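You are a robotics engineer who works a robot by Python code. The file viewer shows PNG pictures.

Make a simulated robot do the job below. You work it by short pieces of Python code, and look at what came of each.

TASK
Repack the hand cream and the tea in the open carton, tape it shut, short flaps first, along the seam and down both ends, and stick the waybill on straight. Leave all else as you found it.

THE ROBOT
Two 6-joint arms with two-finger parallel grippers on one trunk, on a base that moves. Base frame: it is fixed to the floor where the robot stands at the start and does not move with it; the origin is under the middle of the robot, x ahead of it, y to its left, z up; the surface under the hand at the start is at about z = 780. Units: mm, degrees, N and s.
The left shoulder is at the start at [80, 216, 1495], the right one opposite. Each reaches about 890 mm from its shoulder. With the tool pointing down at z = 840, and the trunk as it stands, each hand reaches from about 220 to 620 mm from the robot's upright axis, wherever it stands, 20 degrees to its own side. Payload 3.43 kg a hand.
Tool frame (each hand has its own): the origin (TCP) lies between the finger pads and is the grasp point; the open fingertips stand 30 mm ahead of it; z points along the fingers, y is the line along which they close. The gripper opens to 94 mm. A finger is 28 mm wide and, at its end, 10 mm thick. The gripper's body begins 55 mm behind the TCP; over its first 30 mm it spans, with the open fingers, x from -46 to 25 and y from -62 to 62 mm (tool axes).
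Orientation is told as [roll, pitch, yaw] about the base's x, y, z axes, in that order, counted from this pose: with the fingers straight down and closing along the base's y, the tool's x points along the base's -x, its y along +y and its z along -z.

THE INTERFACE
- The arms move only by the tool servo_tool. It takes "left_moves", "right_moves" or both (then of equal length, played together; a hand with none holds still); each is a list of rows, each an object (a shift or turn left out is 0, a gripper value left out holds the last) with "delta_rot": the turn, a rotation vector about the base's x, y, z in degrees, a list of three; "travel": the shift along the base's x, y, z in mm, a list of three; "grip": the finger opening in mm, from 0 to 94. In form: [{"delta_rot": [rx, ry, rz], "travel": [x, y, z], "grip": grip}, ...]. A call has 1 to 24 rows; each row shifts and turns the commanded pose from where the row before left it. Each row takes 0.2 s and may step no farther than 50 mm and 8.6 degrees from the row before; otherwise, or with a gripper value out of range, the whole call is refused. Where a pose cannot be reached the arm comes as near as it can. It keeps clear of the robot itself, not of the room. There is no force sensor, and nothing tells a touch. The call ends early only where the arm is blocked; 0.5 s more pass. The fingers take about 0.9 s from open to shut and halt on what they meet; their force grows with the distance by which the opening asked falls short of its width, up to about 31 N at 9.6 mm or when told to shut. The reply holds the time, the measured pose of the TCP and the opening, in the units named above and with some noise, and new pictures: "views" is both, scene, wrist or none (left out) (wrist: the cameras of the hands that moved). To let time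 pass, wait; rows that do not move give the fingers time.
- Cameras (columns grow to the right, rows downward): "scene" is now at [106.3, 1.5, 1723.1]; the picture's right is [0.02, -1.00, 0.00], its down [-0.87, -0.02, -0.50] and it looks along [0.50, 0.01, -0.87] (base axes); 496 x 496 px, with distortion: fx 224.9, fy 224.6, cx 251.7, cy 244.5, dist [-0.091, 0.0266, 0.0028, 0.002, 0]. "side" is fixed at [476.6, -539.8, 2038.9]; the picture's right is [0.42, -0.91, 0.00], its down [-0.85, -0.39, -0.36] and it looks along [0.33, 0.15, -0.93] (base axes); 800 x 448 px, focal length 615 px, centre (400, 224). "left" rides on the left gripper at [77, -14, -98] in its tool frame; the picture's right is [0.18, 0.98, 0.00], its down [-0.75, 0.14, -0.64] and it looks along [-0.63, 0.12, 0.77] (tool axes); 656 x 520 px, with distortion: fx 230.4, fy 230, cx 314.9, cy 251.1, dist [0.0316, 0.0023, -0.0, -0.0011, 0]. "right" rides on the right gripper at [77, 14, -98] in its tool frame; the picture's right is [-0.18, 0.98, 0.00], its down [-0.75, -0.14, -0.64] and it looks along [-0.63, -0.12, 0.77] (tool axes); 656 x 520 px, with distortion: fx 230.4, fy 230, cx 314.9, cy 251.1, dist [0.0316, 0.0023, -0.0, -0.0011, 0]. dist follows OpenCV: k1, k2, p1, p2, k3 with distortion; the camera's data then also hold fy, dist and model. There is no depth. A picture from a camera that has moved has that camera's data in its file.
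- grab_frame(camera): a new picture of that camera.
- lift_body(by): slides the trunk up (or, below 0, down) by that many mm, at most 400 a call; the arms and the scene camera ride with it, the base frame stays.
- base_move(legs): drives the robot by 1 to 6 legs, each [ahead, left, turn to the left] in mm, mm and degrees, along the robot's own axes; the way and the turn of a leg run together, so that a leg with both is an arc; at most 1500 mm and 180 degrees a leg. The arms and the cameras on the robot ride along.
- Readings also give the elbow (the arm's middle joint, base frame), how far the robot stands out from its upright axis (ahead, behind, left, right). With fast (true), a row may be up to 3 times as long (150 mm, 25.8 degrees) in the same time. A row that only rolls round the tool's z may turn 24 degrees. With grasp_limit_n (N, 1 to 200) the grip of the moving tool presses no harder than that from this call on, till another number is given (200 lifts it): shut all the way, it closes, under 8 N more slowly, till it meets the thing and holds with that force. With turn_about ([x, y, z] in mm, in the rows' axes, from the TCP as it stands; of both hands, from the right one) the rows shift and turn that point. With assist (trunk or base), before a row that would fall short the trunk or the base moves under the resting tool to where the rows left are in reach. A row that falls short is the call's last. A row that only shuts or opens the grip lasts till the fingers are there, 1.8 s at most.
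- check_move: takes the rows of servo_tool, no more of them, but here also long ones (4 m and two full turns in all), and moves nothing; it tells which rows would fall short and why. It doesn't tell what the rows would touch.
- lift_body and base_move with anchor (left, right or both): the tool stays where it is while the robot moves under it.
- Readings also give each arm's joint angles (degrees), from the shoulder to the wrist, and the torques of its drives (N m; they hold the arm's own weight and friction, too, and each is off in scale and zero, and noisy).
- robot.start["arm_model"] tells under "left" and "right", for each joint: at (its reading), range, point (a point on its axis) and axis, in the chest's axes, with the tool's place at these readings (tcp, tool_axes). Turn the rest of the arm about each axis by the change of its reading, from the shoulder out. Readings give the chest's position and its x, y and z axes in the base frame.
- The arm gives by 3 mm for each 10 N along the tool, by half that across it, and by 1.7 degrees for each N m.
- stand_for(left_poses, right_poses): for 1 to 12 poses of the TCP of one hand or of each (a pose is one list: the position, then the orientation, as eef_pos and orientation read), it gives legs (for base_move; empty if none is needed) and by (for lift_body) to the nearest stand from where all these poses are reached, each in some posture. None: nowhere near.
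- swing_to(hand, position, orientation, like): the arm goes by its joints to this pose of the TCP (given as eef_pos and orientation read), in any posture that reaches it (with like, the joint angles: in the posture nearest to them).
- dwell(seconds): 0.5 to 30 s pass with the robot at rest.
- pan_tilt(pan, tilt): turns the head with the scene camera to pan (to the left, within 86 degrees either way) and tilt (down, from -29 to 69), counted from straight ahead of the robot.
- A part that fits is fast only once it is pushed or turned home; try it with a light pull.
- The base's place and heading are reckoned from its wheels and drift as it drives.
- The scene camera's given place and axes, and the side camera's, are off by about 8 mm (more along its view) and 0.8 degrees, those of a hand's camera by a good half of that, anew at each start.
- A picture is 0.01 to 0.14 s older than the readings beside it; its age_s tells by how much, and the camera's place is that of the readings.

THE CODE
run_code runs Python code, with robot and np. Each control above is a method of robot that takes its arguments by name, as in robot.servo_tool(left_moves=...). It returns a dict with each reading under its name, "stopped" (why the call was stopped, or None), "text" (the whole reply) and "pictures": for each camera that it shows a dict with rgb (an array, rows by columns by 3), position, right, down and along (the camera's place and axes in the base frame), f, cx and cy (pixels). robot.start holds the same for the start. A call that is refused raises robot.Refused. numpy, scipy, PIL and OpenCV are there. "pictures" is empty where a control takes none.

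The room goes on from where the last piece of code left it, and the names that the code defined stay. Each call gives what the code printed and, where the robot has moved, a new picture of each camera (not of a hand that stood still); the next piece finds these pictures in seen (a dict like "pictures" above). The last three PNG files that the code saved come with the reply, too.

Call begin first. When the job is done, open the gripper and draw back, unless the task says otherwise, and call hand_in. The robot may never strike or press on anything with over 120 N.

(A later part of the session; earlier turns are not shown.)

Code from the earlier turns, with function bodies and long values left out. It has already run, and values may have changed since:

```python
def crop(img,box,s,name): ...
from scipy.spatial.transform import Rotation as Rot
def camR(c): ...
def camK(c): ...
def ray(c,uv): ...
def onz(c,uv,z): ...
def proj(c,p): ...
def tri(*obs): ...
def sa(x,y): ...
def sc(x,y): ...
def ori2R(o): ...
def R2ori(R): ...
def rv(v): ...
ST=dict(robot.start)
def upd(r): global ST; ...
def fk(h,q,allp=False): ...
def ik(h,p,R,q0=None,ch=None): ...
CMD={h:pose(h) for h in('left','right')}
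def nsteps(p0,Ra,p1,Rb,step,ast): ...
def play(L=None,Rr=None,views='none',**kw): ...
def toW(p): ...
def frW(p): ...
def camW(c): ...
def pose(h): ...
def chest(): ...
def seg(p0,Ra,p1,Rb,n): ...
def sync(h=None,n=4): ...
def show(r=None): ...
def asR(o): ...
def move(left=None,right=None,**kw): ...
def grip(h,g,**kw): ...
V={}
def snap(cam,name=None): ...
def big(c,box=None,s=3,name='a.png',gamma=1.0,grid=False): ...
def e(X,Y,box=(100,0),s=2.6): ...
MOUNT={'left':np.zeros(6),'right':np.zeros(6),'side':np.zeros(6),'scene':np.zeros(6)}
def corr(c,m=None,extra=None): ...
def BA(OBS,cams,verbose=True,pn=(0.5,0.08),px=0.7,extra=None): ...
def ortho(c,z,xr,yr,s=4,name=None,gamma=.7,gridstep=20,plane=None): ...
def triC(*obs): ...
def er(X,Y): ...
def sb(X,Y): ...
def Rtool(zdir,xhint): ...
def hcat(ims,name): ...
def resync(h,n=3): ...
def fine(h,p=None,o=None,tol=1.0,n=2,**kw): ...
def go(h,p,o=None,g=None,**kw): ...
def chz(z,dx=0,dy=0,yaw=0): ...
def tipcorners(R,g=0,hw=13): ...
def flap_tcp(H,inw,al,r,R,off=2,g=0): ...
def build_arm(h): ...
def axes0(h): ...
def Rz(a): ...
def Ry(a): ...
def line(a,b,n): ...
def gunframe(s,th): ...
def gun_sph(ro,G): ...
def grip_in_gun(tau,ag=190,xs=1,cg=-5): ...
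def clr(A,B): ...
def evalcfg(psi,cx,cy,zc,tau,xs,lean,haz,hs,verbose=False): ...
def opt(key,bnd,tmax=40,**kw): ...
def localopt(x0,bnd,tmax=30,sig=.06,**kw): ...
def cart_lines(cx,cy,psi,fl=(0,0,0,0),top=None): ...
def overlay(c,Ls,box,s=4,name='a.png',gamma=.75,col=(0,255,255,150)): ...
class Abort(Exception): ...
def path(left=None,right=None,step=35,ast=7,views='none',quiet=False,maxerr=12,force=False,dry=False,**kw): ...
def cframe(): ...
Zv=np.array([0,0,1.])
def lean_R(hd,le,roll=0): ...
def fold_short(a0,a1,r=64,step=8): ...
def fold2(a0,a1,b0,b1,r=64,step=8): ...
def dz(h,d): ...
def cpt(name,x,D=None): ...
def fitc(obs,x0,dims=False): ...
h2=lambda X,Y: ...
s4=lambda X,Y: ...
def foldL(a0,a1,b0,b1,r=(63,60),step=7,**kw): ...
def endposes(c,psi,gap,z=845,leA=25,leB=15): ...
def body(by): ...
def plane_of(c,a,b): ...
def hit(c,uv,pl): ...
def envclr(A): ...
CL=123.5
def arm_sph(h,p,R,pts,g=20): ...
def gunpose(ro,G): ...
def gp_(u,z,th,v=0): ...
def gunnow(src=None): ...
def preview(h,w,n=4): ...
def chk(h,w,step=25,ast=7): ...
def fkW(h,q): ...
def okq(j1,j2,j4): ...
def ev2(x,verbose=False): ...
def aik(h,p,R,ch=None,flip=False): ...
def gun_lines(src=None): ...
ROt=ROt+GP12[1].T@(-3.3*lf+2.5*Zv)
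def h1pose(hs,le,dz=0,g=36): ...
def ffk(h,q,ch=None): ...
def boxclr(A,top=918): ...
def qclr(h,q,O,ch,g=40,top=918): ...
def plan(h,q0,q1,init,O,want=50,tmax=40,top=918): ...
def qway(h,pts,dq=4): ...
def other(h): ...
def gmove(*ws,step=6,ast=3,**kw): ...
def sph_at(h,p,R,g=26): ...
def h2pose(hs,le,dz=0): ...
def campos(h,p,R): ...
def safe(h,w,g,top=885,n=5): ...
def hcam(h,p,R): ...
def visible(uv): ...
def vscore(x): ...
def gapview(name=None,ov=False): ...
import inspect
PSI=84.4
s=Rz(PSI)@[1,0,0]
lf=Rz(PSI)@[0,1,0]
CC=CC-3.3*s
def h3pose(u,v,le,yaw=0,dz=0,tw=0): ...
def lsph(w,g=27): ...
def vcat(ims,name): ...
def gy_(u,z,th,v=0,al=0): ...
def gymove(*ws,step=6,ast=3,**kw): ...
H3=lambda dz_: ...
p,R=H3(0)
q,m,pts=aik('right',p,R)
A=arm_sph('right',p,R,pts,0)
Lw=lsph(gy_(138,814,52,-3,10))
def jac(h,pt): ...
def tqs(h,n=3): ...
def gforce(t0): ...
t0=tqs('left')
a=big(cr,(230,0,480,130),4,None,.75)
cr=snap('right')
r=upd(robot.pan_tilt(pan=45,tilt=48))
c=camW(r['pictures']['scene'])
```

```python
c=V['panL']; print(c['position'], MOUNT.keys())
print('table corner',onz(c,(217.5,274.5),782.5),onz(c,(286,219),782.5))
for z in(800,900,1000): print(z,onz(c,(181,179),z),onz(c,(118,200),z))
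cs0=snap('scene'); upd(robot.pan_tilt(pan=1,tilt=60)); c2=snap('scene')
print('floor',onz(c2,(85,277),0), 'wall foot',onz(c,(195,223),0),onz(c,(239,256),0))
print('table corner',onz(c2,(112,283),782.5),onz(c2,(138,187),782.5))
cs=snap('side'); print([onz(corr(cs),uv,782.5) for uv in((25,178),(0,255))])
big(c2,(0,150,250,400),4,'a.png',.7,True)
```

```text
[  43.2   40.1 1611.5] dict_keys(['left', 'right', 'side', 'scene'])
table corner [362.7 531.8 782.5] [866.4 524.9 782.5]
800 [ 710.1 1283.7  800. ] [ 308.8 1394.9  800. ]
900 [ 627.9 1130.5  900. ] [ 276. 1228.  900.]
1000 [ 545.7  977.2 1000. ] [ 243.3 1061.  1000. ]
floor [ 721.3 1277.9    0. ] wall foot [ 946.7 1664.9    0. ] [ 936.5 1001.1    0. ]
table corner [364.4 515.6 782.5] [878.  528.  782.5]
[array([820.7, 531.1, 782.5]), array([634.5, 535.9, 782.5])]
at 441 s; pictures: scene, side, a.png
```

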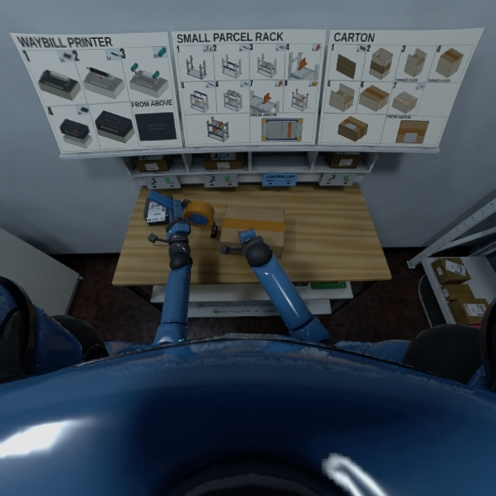

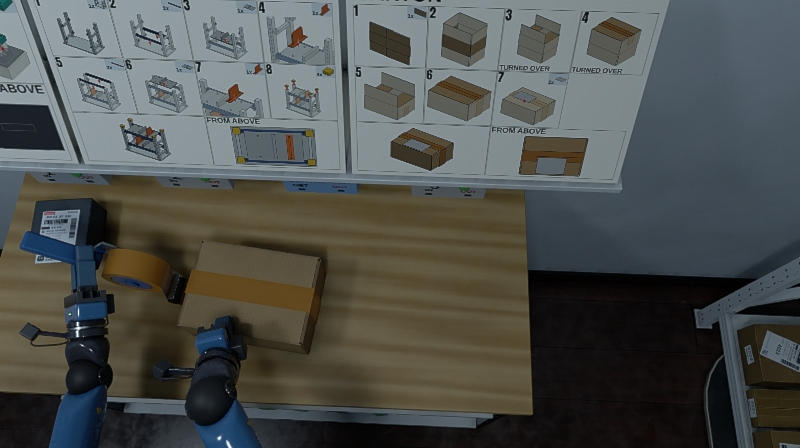

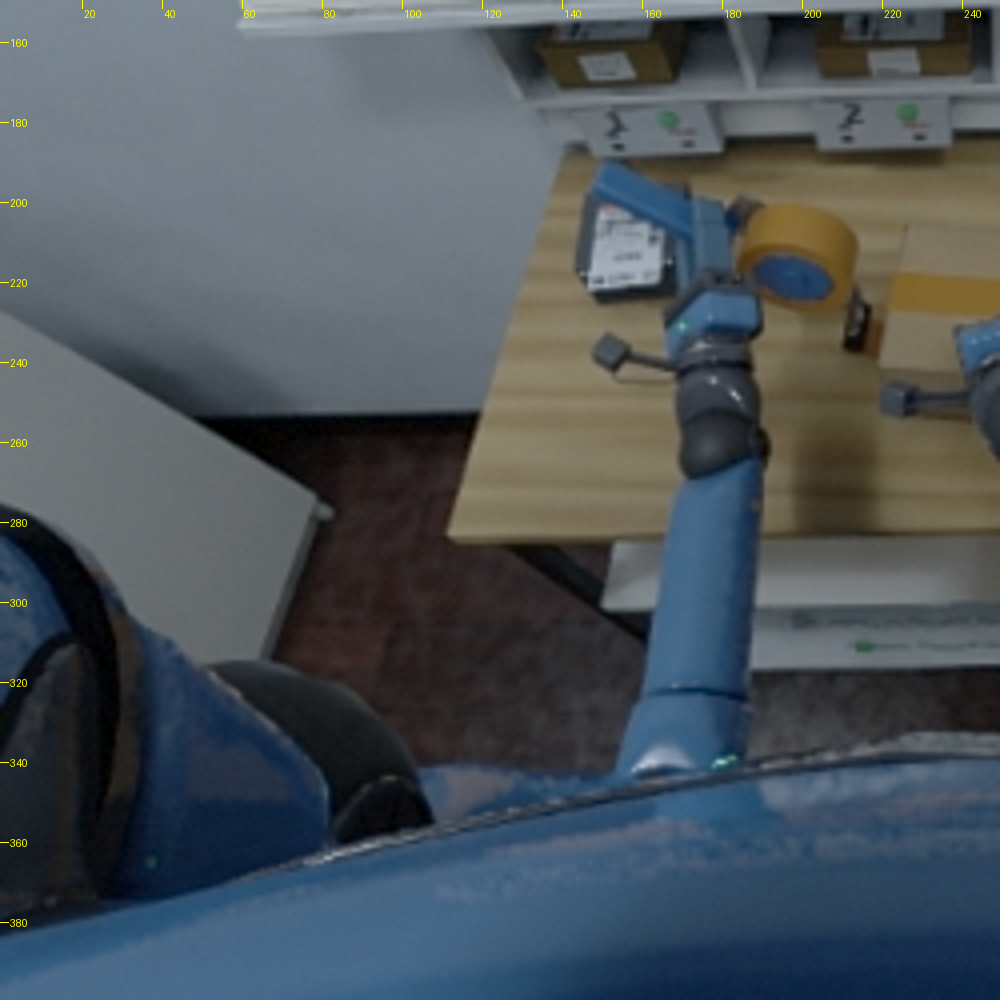

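```python
path(right=[H3(20)],step=8,quiet=True)
gymove((160,835,35,0,0),step=6)
w=[(H3(60)[0]+[0,-30,0],H3(0)[1],66),h2pose(-85,30,50)]
m=safe('right',w,66,top=889); print(chk('right',w)['text'][:300])
print(aik('right',*w[-1])[:2])
if m.min()>10:
    path(right=w,step=25,ast=7)
    cs=snap('side'); ortho(cs,885,(420,680),(-200,140),3,'o.png'); show()
```

```text
[160 835  35   0   0] -> [159.9   0.8 835.1  35.1  -0.    0. ] open 26.3 tq [0.81, 11.03, -0.99, 10.64, -0.05, -1.8, 0.37]
clear: arm,env,carton,table,joint*5,sing [116.4  76.3   4.8 105.2  44.5 173. ]
every row is in reach
(array([  -2.4,   28.2,    0. ,   83.5,   31.2, -106.1,  -74.6]), np.float64(8.89865240224043))
at 444 s; pictures: scene, right, left, side
```

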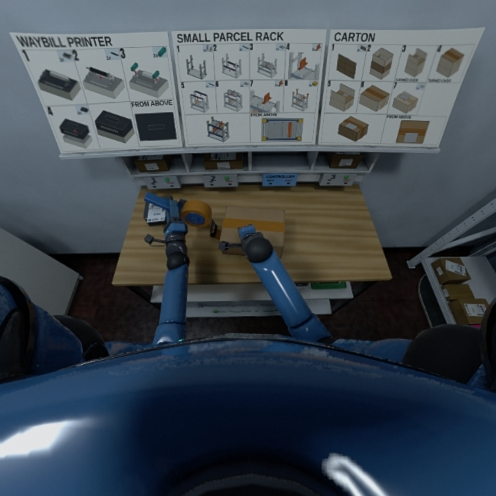

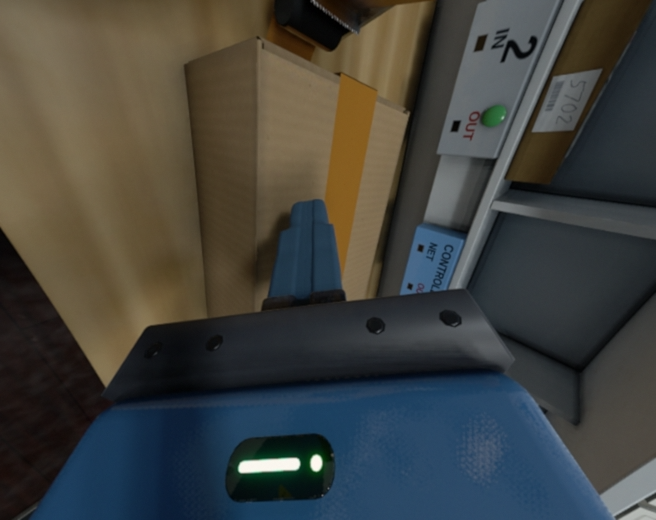

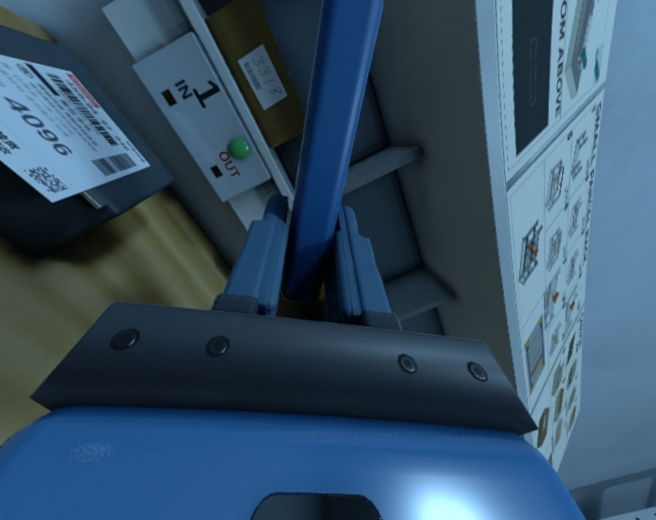

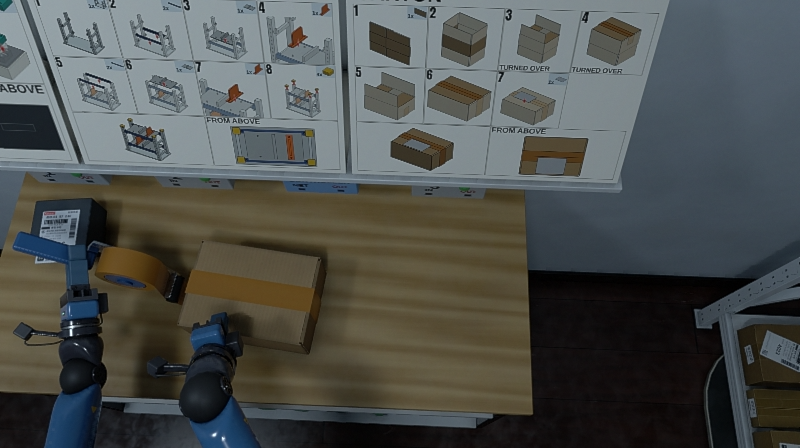

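```python
def setC(c,psi):
    global CC,PSI,s,lf
    CC=np.array([c[0],c[1],0.]);PSI=psi;s=Rz(psi)@[1,0,0];lf=Rz(psi)@[0,1,0]
def both_at(c,psi,dz_,le=42,hs=-85,g=(160,835,35,0)):
    old=(CC.copy(),PSI); setC(c,psi); o=(gp_(*g),h2pose(hs,le,dz_)); setC(*old); return o
for c_,psi_ in(((546,-43),84.4),((510,30),87),((482,110),90),((482,160),90),((482,220),90)):
    l,r_=both_at(c_,psi_,-4); ql,ml,_=aik('left',*l); qr,mr,_=aik('right',*r_); print(c_,ql.round(),round(ml),qr.round(),round(mr))
w=[H3(70),(H3(70)[0]+[10,-40,0],H3(0)[1],66),h2pose(-85,42,50)]
m=safe('right',w[:1],0,top=889); path(right=w[:1],step=20)
m=safe('right',w[1:],66,top=889); print(chk('right',w[1:])['text'][:300])
if m.min()>10:
    path(right=w[1:],step=25,ast=7)
    cs=snap('side'); ortho(cs,885,(420,680),(-200,140),3,'o.png'); show()
```

```text
(546, -43) [   7.   -3.    0.   86. -159.  -19.   35.] 5 [  2.  26.   0.  73.  42. -96. -84.] 19
(510, 30) [ 20.  -8.   0.  92. 169. -18.  68.] -5 [ -6.  21.   0.  80.  42. -94. -78.] 21
(482, 110) [ 36.  -9.   0.  93. 138. -24.  99.] 26 [-16.  20.   0.  81.  41. -90. -73.] 25
(482, 160) [ 43.  -5.   0.  89. 127. -30. 111.] 37 [-21.  23.   0.  78.  40. -86. -69.] 29
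(482, 220) [ 51.   2.   0.  81. 121. -36. 117.] 43 [-28.  27.   0.  71.  38. -80. -66.] 27
clear: arm,env,carton,table,joint*5,sing [125.4 193.8  24.  130.5 105.3 174.3]
right err [2.5 3.9 2.3] 0.3
clear: arm,env,carton,table,joint*5,sing [125.2  80.3  37.2 143.7  62.3 167.5]
every row is in reach
left [564.1 254.3 971.3] [104.   32.8 -71.4] open 26.3 q [   7.4   -2.8    0.    86.6 -160.1  -19.1   36.3] dev [-0.4 -0.4  0.2]
right [ 536.9 -145.5  967.3] [ -0.  -42.1  84.5] open 66.1 q [   1.8   26.9    0.    80.6   43.4 -102.4  -77.6] dev [0.7 0.2 0.6]
chest [ -53.7  -18.8 1365.1] t 450.4 stopped None
at 450 s; pictures: scene, right, side, o.png
```

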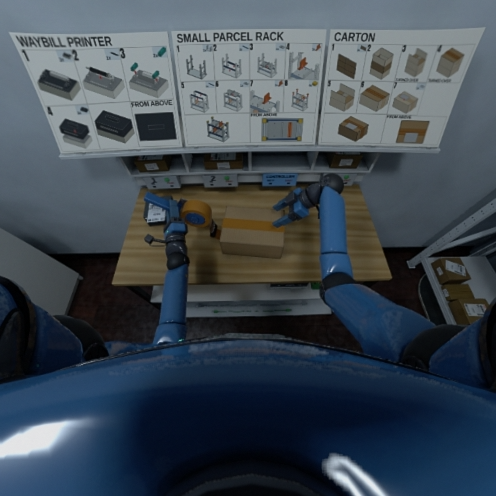

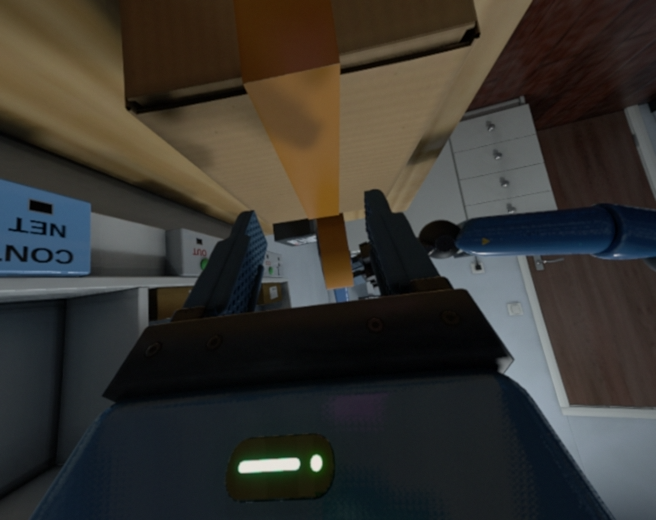

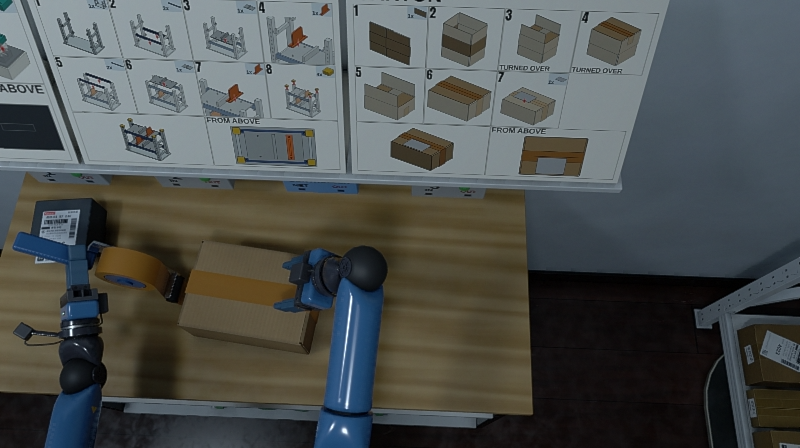

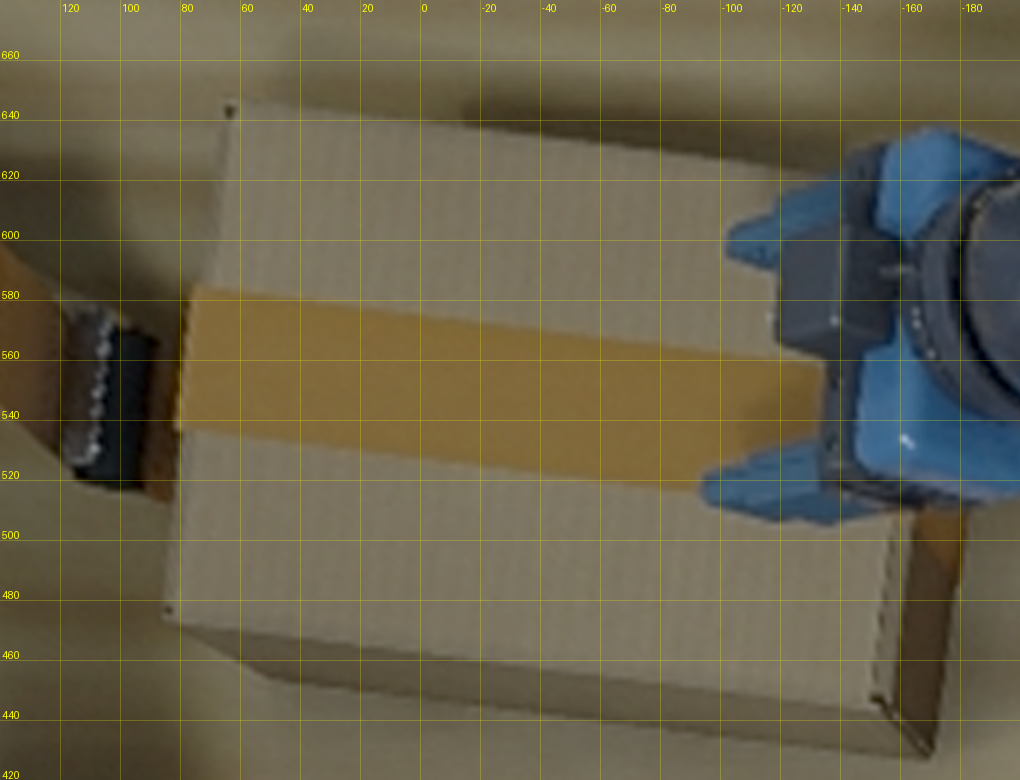

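```python
setC((546,-45),83.3)
def baseW():
    x,y,h=ST['robot x, y, heading']; p=toW([x,y,0]); return p[0],p[1],h-22.88
def chat(x,y,hd,z=None): return (np.array([x,y,chest()[0][2] if z is None else z]),Rz(hd))
print(baseW(),chest())
for b,cs_ in(((-55,140,0),[((546,-45),83.3),((515,30),86),((482,100),90)]),((-55,180,0),[((546,-45),83.3),((515,30),86),((482,100),90),((482,140),90)]),
   ((-75,380,0),[((482,140),90),((482,250),90),((482,330),90)]),((-75,560,0),[((482,320),90),((482,400),90),((482,467),90)])):
    for c_,psi_ in cs_:
        l,r_=both_at(c_,psi_,-4); ql,ml,_=aik('left',*l,chat(*b)); qr,mr,_=aik('right',*r_,chat(*b)); print(b,c_,ql.round(),round(ml),qr.round(),round(mr))
```

```text
(np.float64(-52.81825302162996), np.float64(-22.537350060357106), -2.9800000000000004) (array([ -53.7,  -18.8, 1365.1]), array([[ 1. ,  0.1,  0. ],
       [-0.1,  1. ,  0. ],
       [-0. , -0. ,  1. ]]))
(-55, 140, 0) (546, -45) [ -22.    4.    0.   78. -121.  -37.   -4.] 33 [  23.   31.    0.   65.   42. -105.  -99.] 10
(-55, 140, 0) (515, 30) [ -13.   -6.    0.   89. -125.  -31.    0.] 39 [  16.   23.    0.   78.   43. -106.  -92.] 9
(-55, 140, 0) (482, 100) [  -4.  -15.    0.   98. -133.  -27.    9.] 31 [   8.   17.    0.   85.   43. -105.  -87.] 10
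(-55, 180, 0) (546, -45) [ -27.    7.    0.   75. -118.  -42.   -7.] 28 [  27.   34.    0.   59.   41. -106. -103.] 9
(-55, 180, 0) (515, 30) [ -20.   -4.    0.   88. -119.  -37.   -6.] 35 [  20.   25.    0.   74.   42. -108.  -96.] 7
(-55, 180, 0) (482, 100) [ -13.  -14.    0.   97. -123.  -34.   -2.] 41 [  13.   19.    0.   84.   43. -108.  -91.] 7
(-55, 180, 0) (482, 140) [  -4.  -15.    0.   98. -133.  -27.    9.] 31 [   8.   17.    0.   85.   43. -105.  -87.] 10
(-75, 380, 0) (482, 140) [ -38.    0.    0.   83. -108.  -57.  -18.] 17 [  29.   33.    0.   61.   39. -112. -110.] 3
(-75, 380, 0) (482, 250) [ -21.   -9.    0.   92. -116.  -42.  -10.] 34 [  18.   24.    0.   75.   42. -109.  -97.] 6
(-75, 380, 0) (482, 330) [  -5.  -12.    0.   95. -130.  -28.    5.] 34 [   9.   21.    0.   80.   43. -104.  -89.] 11
(-75, 560, 0) (482, 320) [ -38.    0.    0.   83. -108.  -57.  -18.] 17 [  29.   33.    0.   61.   39. -112. -110.] 3
(-75, 560, 0) (482, 400) [ -26.   -7.    0.   90. -113.  -46.  -13.] 29 [  21.   26.    0.   72.   42. -110. -101.] 5
(-75, 560, 0) (482, 467) [ -14.  -10.    0.   94. -121.  -36.   -4.] 41 [  14.   23.    0.   78.   43. -107.  -93.] 8
at 450 s; pictures: none, as the robot has not moved
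```

```python
def bmove(x,y,hd,anchor=None):
    x0,y0,h0=baseW(); d=Rz(-h0)@[x-x0,y-y0,0]; legs=[]
    if np.hypot(d[0],d[1])>2: legs.append([float(d[0]),float(d[1]),0.])
    if abs(hd-h0)>.5: legs.append([0.,0.,float(hd-h0)])
    r=upd(robot.base_move(legs=legs,**({'anchor':anchor} if anchor else {})))
    print('base',np.round(baseW(),1),r['stopped'],[(h,(pose(h)[0]-CMD[h][0]).round(1)) for h in('left','right')])
    for h in('left','right'): CMD[h]=pose(h)
    return r
path(right=[h2pose(-85,50,25)],left=[gp_(158,835,35,0)],step=10,ast=4)
bmove(-55,140,0,'both'); show()
```

```text
base [-56.6 141.6   0. ] None [('left', array([-1.2, -2.1,  1.9])), ('right', array([ 2.9, -2.6, -0.7]))]
left [568.2 246.3 973. ] [103.9  32.8 -72.5] open 26.3 q [ -22.9    4.5    0.    78.4 -119.8  -37.5   -5.1] dev [0. 0. 0.]
right [ 536.3 -154.9  939.3] [ -0.2 -49.9  83.9] open 66.1 q [  25.7   33.     0.    61.9   49.3 -107.8  -99. ] dev [0. 0. 0.]
chest [ -55.7  142.2 1364.9] t 456.2 stopped None
at 456 s; pictures: scene, right, left, side
```

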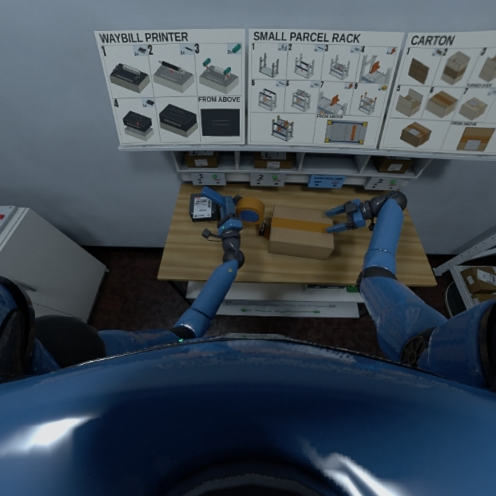

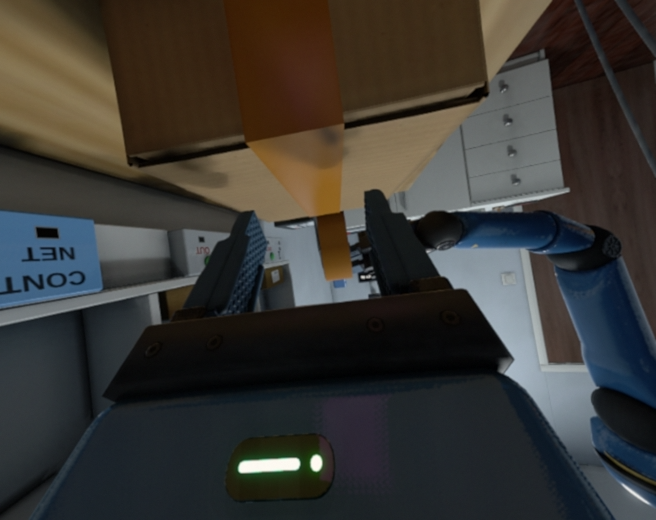

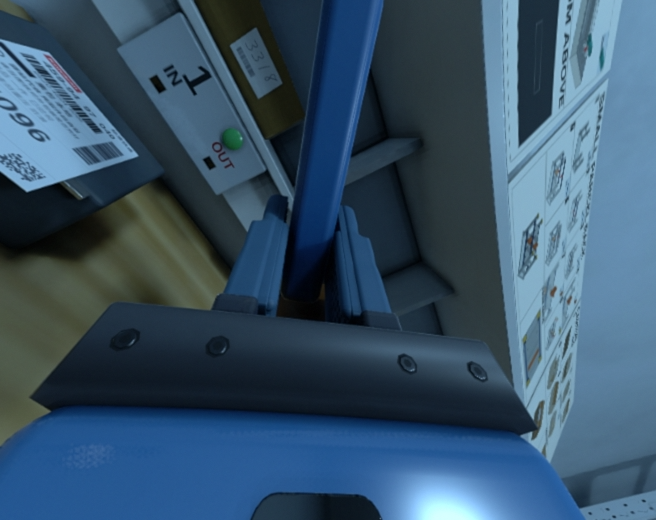

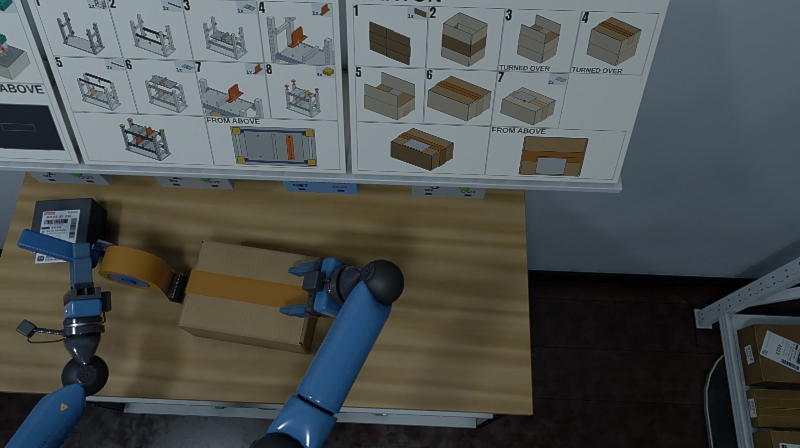

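```python
def rforce(t0):
    p,R=pose('right'); J=jac('right',p+30*R[:,2]); d=-(tqs('right',2)-t0); Wt=1/np.array([.5,.5,.3,.4,.15,.12,.05])
    x=np.linalg.lstsq(J[:,:3]*Wt[:,None],d*Wt,rcond=None)[0]; print('   right F',x.round(1)); return x
path(right=[h2pose(-85,50,8)],step=6,quiet=True); tr0=tqs('right')
for d_ in(2,-2,-6):
    path(right=[h2pose(-85,50,d_)],step=3,quiet=True); F=rforce(tr0)
    if F[2]>8: break
DZ=d_; print(DZ)
ca=snap('right')
l,r_=both_at((534,-17),84.5,DZ,50,g=(158,835,35,0)); path(left=[l],right=[r_],step=5,quiet=True); rforce(tr0)
cb=snap('right'); hcat([big(ca,(80,0,560,300),1.5,None),big(cb,(80,0,560,300),1.5,None)],'a.png')
cs=snap('side'); ortho(cs,885,(400,660),(-180,160),3,'o.png'); show()
```

```text
right F [ 0.8 -0.2 -0.2]
   right F [ 0.6 -0.   1.8]
   right F [0.2 0.3 7.7]
-6
   right F [ 0.5 -0.8  7.9]
left [550.3 278.7 970.5] [103.9  32.7 -71.5] open 26.3 q [ -19.7    0.4    0.    82.7 -121.3  -35.5   -3.6] dev [-0.9  1.8 -0.6]
right [ 523.4 -125.9  912.9] [ -0.3 -50.2  84.3] open 66.1 q [  23.3   29.1    0.    63.7   49.4 -105.1  -99.4] dev [-0.2 -1.4  3.9]
chest [ -55.8  142.1 1366.2] t 462.0 stopped None
at 462 s; pictures: scene, right, left, side, a.png, o.png
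```

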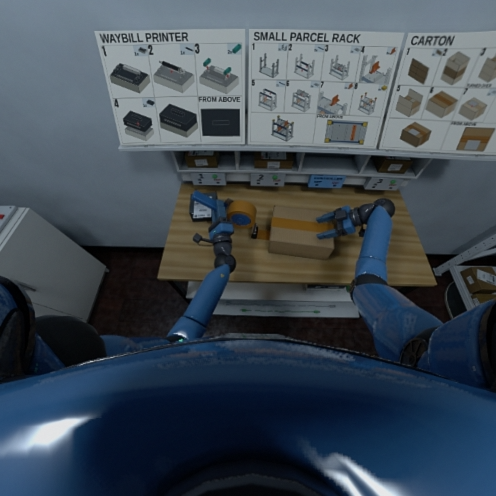

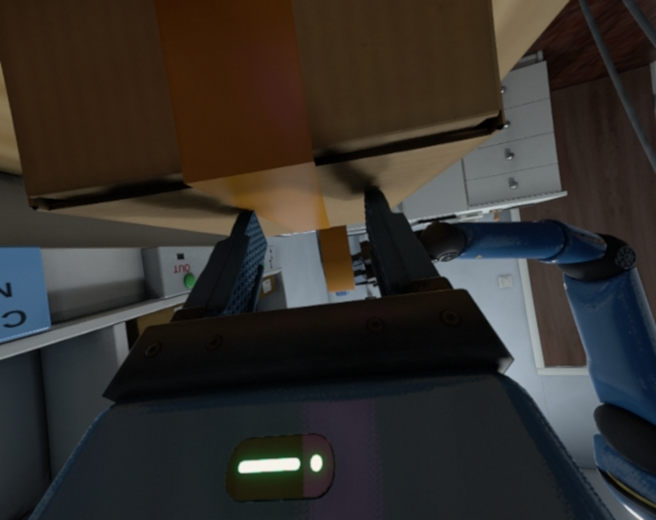

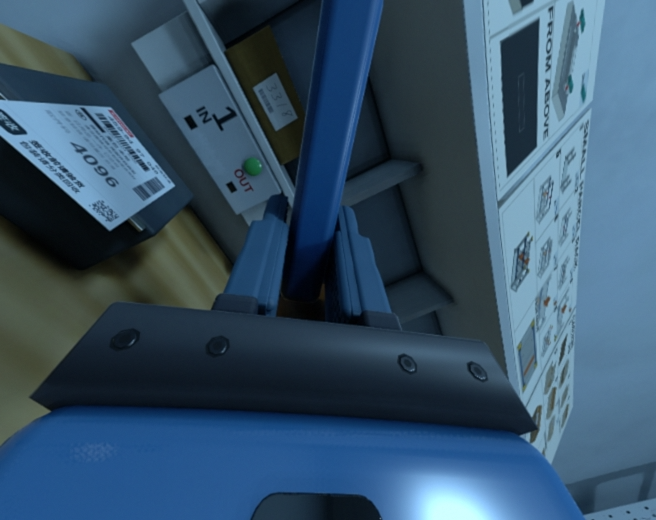

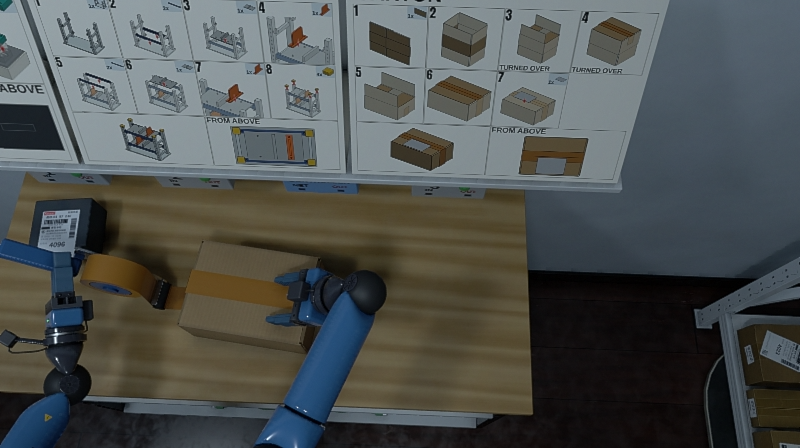

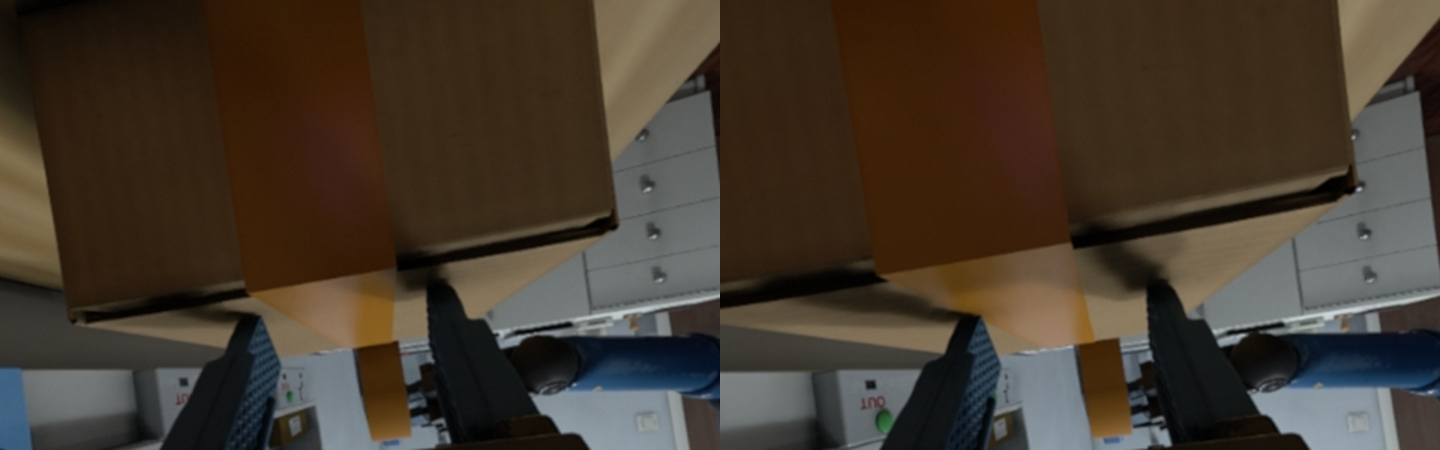

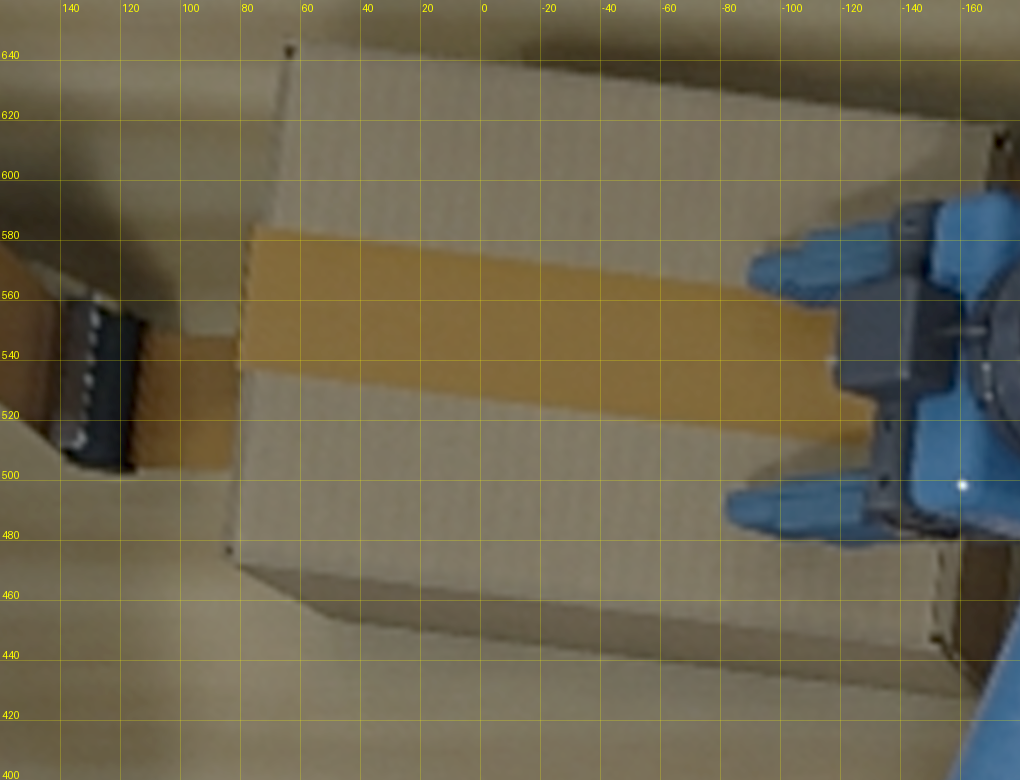

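```python
def pushA(c,psi,gap=0,z=850,le=50):
    s_=Rz(psi)@[1,0,0]; Ra=lean_R(s_,le); return (flap_tcp(np.array([c[0],c[1],z])-CL*s_,s_,0,0,Ra,gap,88),Ra)
def gunat(c,psi,g=(158,835,35,0)):
    old=(CC.copy(),PSI); setC(c,psi); o=gp_(*g); setC(*old); return o
def curve(c,psi,segs,ds=10):
    c=np.array(c[:2],float); out=[]
    for L_,dpsi in segs:
        n=max(1,int(round(L_/ds)))
        for i in range(n):
            a=np.radians(psi+dpsi/n/2); c=c+L_/n*np.array([np.cos(a),np.sin(a)]); psi+=dpsi/n; out.append((c.copy(),psi))
    return out
path(right=[h2pose(-70,50,25)],left=[gp_(158,835,35,0)],step=8,quiet=True)
cv=curve(CC,PSI,[(140,30),(50,0),(110,-23.3)])
for c_,psi_ in cv[::3]+cv[-1:]:
    l=gunat(c_,psi_); r_=pushA(c_,psi_); ql,ml,_=aik('left',*l); qr,mr,_=aik('right',*r_); print(c_.round(),round(psi_),ql.round(),round(ml),qr.round(),round(mr))
w=[(h2pose(-165,50,25)[0],pushA(CC,PSI)[1],88),pushA(CC,PSI,25),pushA(CC,PSI,6)]
safe('right',w[:2],88,top=889); print(w)
```

```text
[547. -35.] 85 [ -22.    3.    0.   80. -119.  -39.   -6.] 33 [  29.   43.    0.   32.   45.  -97. -118.] 7
[548.  -5.] 92 [ -23.   -1.    0.   85. -114.  -45.  -11.] 32 [  24.   52.    0.   12.   43.  -92. -126.] -19
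[545.  25.] 98 [ -24.   -6.    0.   89. -111.  -52.  -15.] 31 [  20.   53.    0.   12.   42.  -94. -127.] -34
[539.  54.] 105 [ -26.  -10.    0.   93. -108.  -59.  -19.] 29 [  16.   54.    0.   12.   41.  -96. -128.] -47
[530.  83.] 111 [ -29.  -13.    0.   96. -106.  -68.  -21.] 26 [  12.   54.    0.   12.   40.  -98. -129.] -59
[518. 110.] 113 [ -27.  -17.    0.   99. -106.  -69.  -20.] 28 [   9.   54.    0.   12.   41.  -97. -129.] -53
[506. 138.] 113 [ -22.  -20.    0.  102. -107.  -65.  -18.] 33 [   7.   53.    0.   12.   42.  -95. -128.] -39
[496. 166.] 107 [  -6.  -21.    0.  103. -117.  -44.   -8.] 44 [   6.   42.    0.   33.   45.  -97. -116.] 8
[489. 195.] 101 [   9.  -19.    0.  101. -138.  -27.   14.] 26 [   4.   30.    0.   55.   48.  -97. -104.] 18
[485. 225.] 94 [  20.  -14.    0.   97. -179.  -19.   56.] -15 [  1.  22.   0.  68.  50. -94. -94.] 21
[484. 245.] 90 [ 26. -10.   0.  93. 153. -21.  84.] 11 [ -1.  17.   0.  74.  50. -90. -88.] 25
clear: arm,env,carton,table,joint*5,sing [245.6  98.8  26.7  62.5  25.1 260.8]
[(array([ 524.1, -231.7,  940. ]), array([[-0.1, -1. ,  0.1],
       [-0.6,  0.1,  0.8],
       [-0.8, -0. , -0.6]]), 88), (array([ 525. , -223.6,  869.3]), array([[-0.1, -1. ,  0.1],
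       [-0.6,  0.1,  0.8],
       [-0.8, -0. , -0.6]])), (array([ 527.2, -204.7,  869.3]), array([[-0.1, -1. ,  0.1],
       [-0.6,  0.1,  0.8],
       [-0.8, -0. , -0.6]]))]
at 464 s; pictures: scene, right, left, side
```

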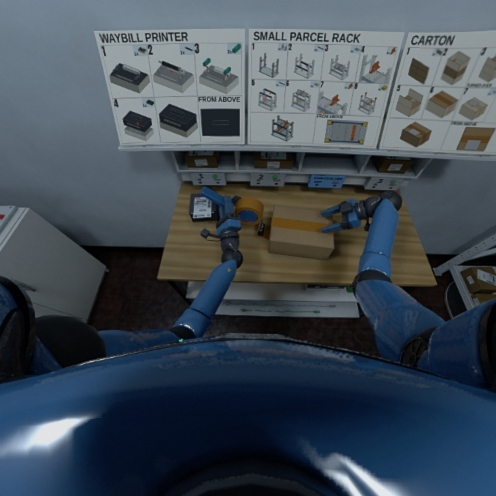

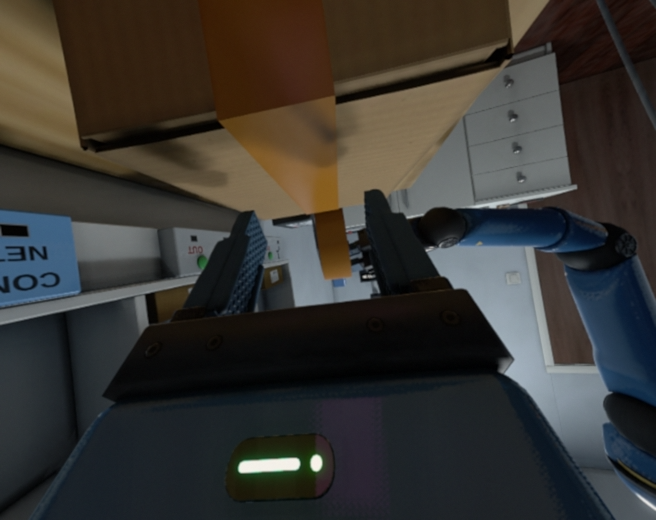

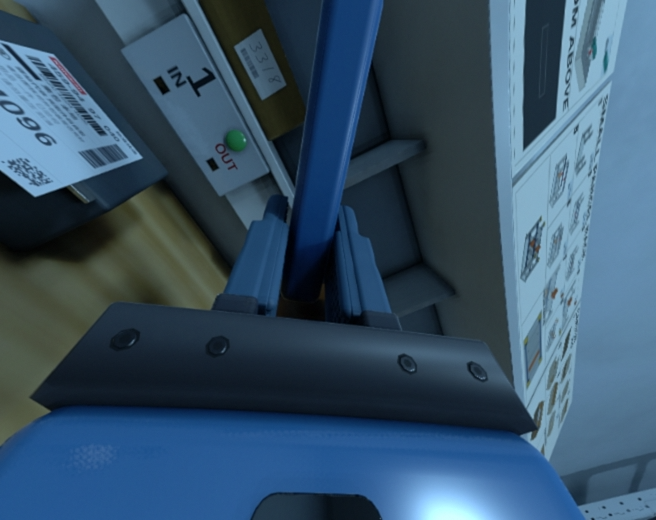

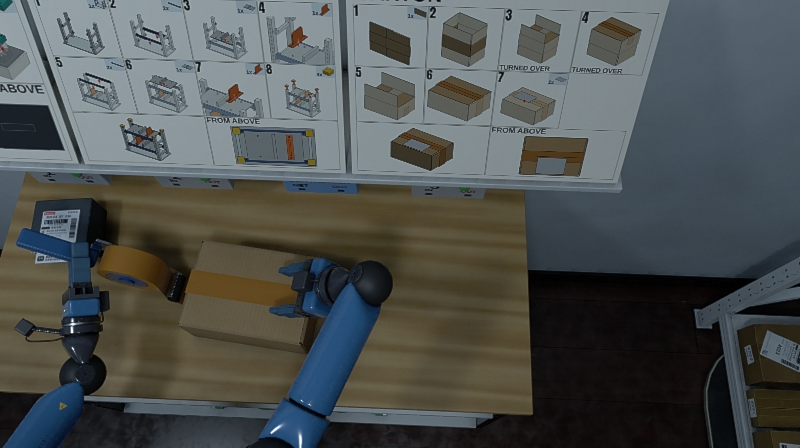

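```python
def pushA(c,psi,gap=0,z=845,le=30,sl=15):
    s_=Rz(psi)@[1,0,0]; Ra=rv(-s_*sl*SLS)@lean_R(s_,le); return (flap_tcp(np.array([c[0],c[1],z])-CL*s_,s_,0,0,Ra,gap,88),Ra)
SLS=1
print(pushA(CC,90)[1][:,2])
for le_ in(15,25,35):
    for sl_ in(10,20,30):
        Q=[aik('right',*pushA(c_,psi_,0,845,le_,sl_))[:2] for c_,psi_ in cv[::3]+cv[-1:]]
        print(le_,sl_,[round(m) for q,m in Q],'elbow min',round(min(q[3] for q,m in Q)))
```

```text
[ 0.2  0.5 -0.8]
15 10 [21, 21, 22, 22, 22, 22, 21, 21, 22, 23, 24] elbow min 63
15 20 [28, 28, 28, 28, 28, 28, 28, 29, 31, 32, 33] elbow min 72
15 30 [38, 37, 37, 36, 36, 36, 36, 39, 41, 40, 36] elbow min 78
25 10 [20, 20, 21, 21, 22, 21, 21, 21, 22, 25, 27] elbow min 53
25 20 [27, 26, 26, 26, 26, 26, 26, 27, 30, 34, 36] elbow min 63
25 30 [35, 34, 33, 32, 32, 32, 32, 35, 40, 44, 42] elbow min 69
35 10 [19, 20, 21, 19, 11, 16, 21, 20, 22, 26, 29] elbow min 36
35 20 [25, 24, 24, 24, 24, 24, 24, 25, 29, 34, 38] elbow min 49
35 30 [31, 30, 29, 29, 28, 28, 29, 32, 37, 43, 47] elbow min 55
at 464 s; pictures: none, as the robot has not moved
```

```python
PA=lambda c,psi,gap=0,z=842: pushA(c,psi,gap,z,25,10)
w=[(h2pose(-150,50,40)[0],h2pose(0,50)[1],88),PA(CC,PSI,30,915),PA(CC,PSI,25)]
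m=safe('right',w,88,top=889)
if m.min()>10:
    path(right=w,step=18,ast=6); path(right=[PA(CC,PSI,2)],step=6)
    seq=cv[:8]
    path(left=[gunat(c_,p_,(155,835,35,0)) for c_,p_ in seq],right=[PA(c_,p_) for c_,p_ in seq],step=8,ast=2,quiet=True)
    print(seq[-1]); cs=snap('side'); overlay(cs,cart_lines(*seq[-1][0],seq[-1][1],None,885),(0,170,400,400),3); show()
```

```text
clear: arm,env,carton,table,joint*5,sing [242.5  97.4  28.7  49.1  16.2 255.7]
(array([543.4,  34.7]), 100.44285714285711)
left [478.8 319.  969.8] [103.9  32.7 -55.5] open 26.3 q [ -25.    -6.8    0.    90.3 -109.4  -54.6  -16.7] dev [-1.   0.1 -1.3]
right [ 566.5 -110.8  870.4] [-10.9 -24.4 104.7] open 88.3 q [  13.7   31.7    0.    60.8   26.6  -93.7 -114.5] dev [0.9 0.9 1.6]
chest [ -56.1  141.1 1365.9] t 473.1 stopped None
at 473 s; pictures: scene, right, left, side, a.png
```

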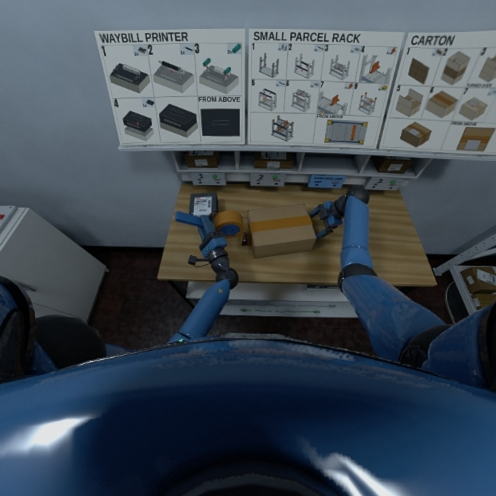

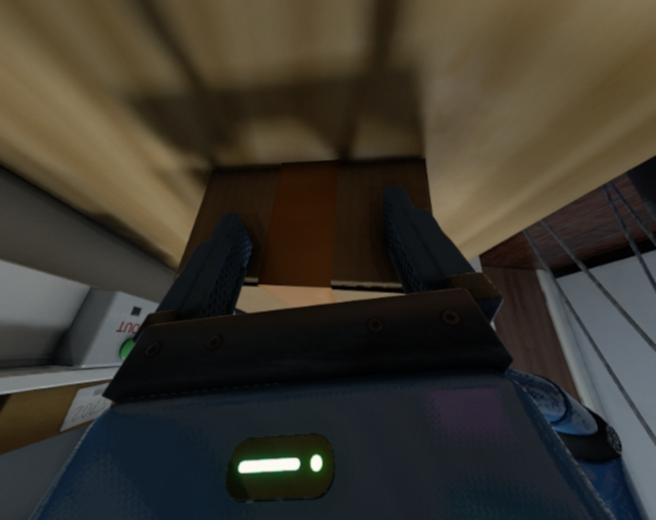

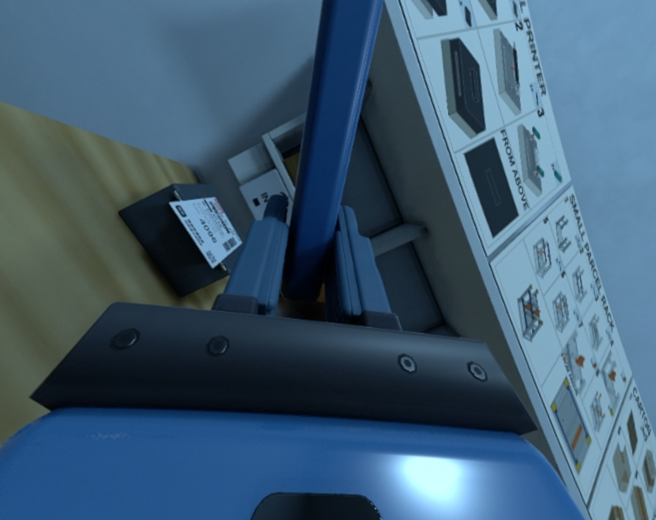

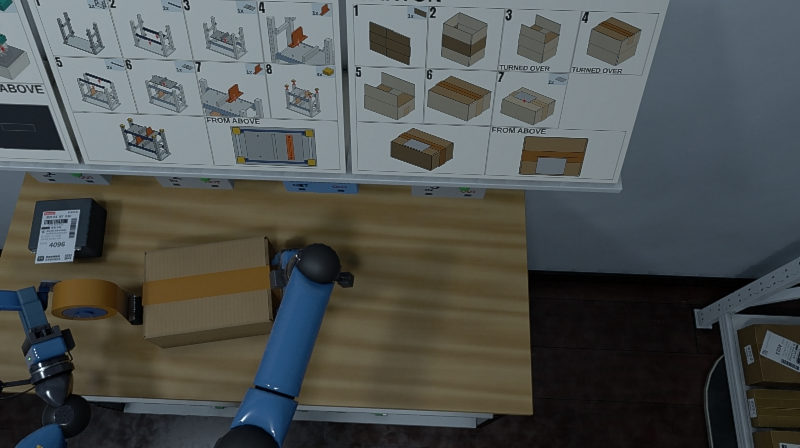

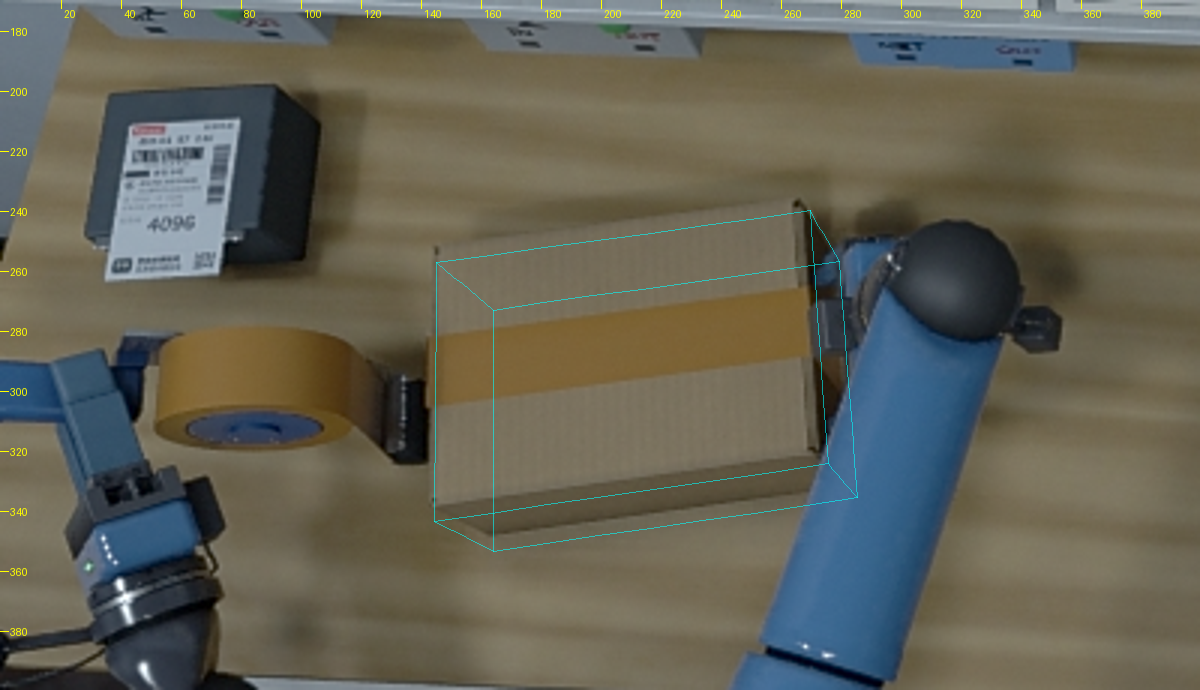

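```python
def fitC(c,px,z=886):
    P_=np.array([onz(corr(c),uv,z)[:2] for uv in px]) # FL,FR,NR,NL
    d=(P_[0]-P_[1])+(P_[3]-P_[2]); return P_.mean(0),np.degrees(np.arctan2(d[1],d[0])),np.linalg.norm(d)/2,np.linalg.norm(P_[0]+P_[1]-P_[2]-P_[3])/2
o=fitC(cs,[(144.3,251),(266,236),(272,321),(144,337)]); print(o)
setC(o[0],o[1])
cv=curve(CC-3*s,PSI+1,[(70,15),(50,0),(120,-25)])
for c_,psi_ in cv[::3]+cv[-1:]:
    l=gunat(c_,psi_); r_=PA(c_,psi_); ql,ml,_=aik('left',*l); qr,mr,_=aik('right',*r_); print(c_.round(),round(psi_),ql.round(),round(ml),qr.round(),round(mr),(np.r_[c_,0]+Rz(psi_)@[123,-87,0]).round())
seq=cv[:11]
path(left=[gunat(c_,p_,(158,835,35,0)) for c_,p_ in seq],right=[PA(c_,p_) for c_,p_ in seq],step=8,ast=2,quiet=True)
print(seq[-1]); cs=snap('side'); overlay(cs,cart_lines(*seq[-1][0],seq[-1][1],None,885),(0,170,400,400),3); show()
```

```text
(array([552.7,  40. ]), np.float64(99.3467550860498), np.float64(241.66082178322486), np.float64(174.50073020759882))
[551.  47.] 102 [ -24.   -7.    0.   91. -109.  -55.  -17.] 31 [  12.   35.    0.   55.   27.  -92. -116.] 23 [610. 186.   0.]
[543.  76.] 109 [ -26.  -11.    0.   94. -107.  -64.  -20.] 29 [   9.   38.    0.   50.   27.  -91. -120.] 24 [586. 220.   0.]
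[532. 103.] 115 [ -30.  -14.    0.   97. -105.  -73.  -22.] 25 [   5.   41.    0.   45.   26.  -90. -124.] 20 [558. 252.   0.]
[519. 131.] 115 [ -25.  -18.    0.  100. -106.  -69.  -20.] 30 [   2.   37.    0.   52.   27.  -92. -120.] 23 [545. 279.   0.]
[506. 158.] 113 [ -17.  -21.    0.  102. -109.  -60.  -16.] 38 [  -0.   32.    0.   60.   27.  -93. -114.] 22 [538. 305.   0.]
[496. 186.] 107 [  -1.  -22.    0.  103. -121.  -40.   -4.] 43 [  -3.   25.    0.   72.   27.  -93. -104.] 22 [543. 329.   0.]
[489. 215.] 101 [  13.  -19.    0.  101. -145.  -24.   22.] 19 [ -6.  20.   0.  80.  26. -91. -94.] 24 [551. 352.   0.]
[485. 245.] 95 [ 24. -13.   0.  96. 170. -19.  67.] -6 [-10.  15.   0.  86.  24. -89. -84.] 26 [562. 374.   0.]
[484. 265.] 90 [ 29.  -9.   0.  92. 146. -22.  92.] 18 [-14.  13.   0.  89.  22. -87. -77.] 28 [570. 388.   0.]
(array([514.7, 139.6]), np.float64(115.34675508604977))
left [381.7 403.1 970.1] [104.1  32.6 -40.4] open 26.3 q [ -23.2  -19.     0.   100.5 -106.7  -67.7  -18.9] dev [ 2.9  2.4 -1. ]
right [573.5   4.3 870.5] [-10.8 -24.7 119.8] open 88.3 q [   1.6   35.5    0.    54.    26.7  -92.5 -118.5] dev [-0.3  0.4  1.7]
chest [ -56.1  141.1 1365.9] t 478.2 stopped None
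at 478 s; pictures: scene, right, left, side, a.png
```

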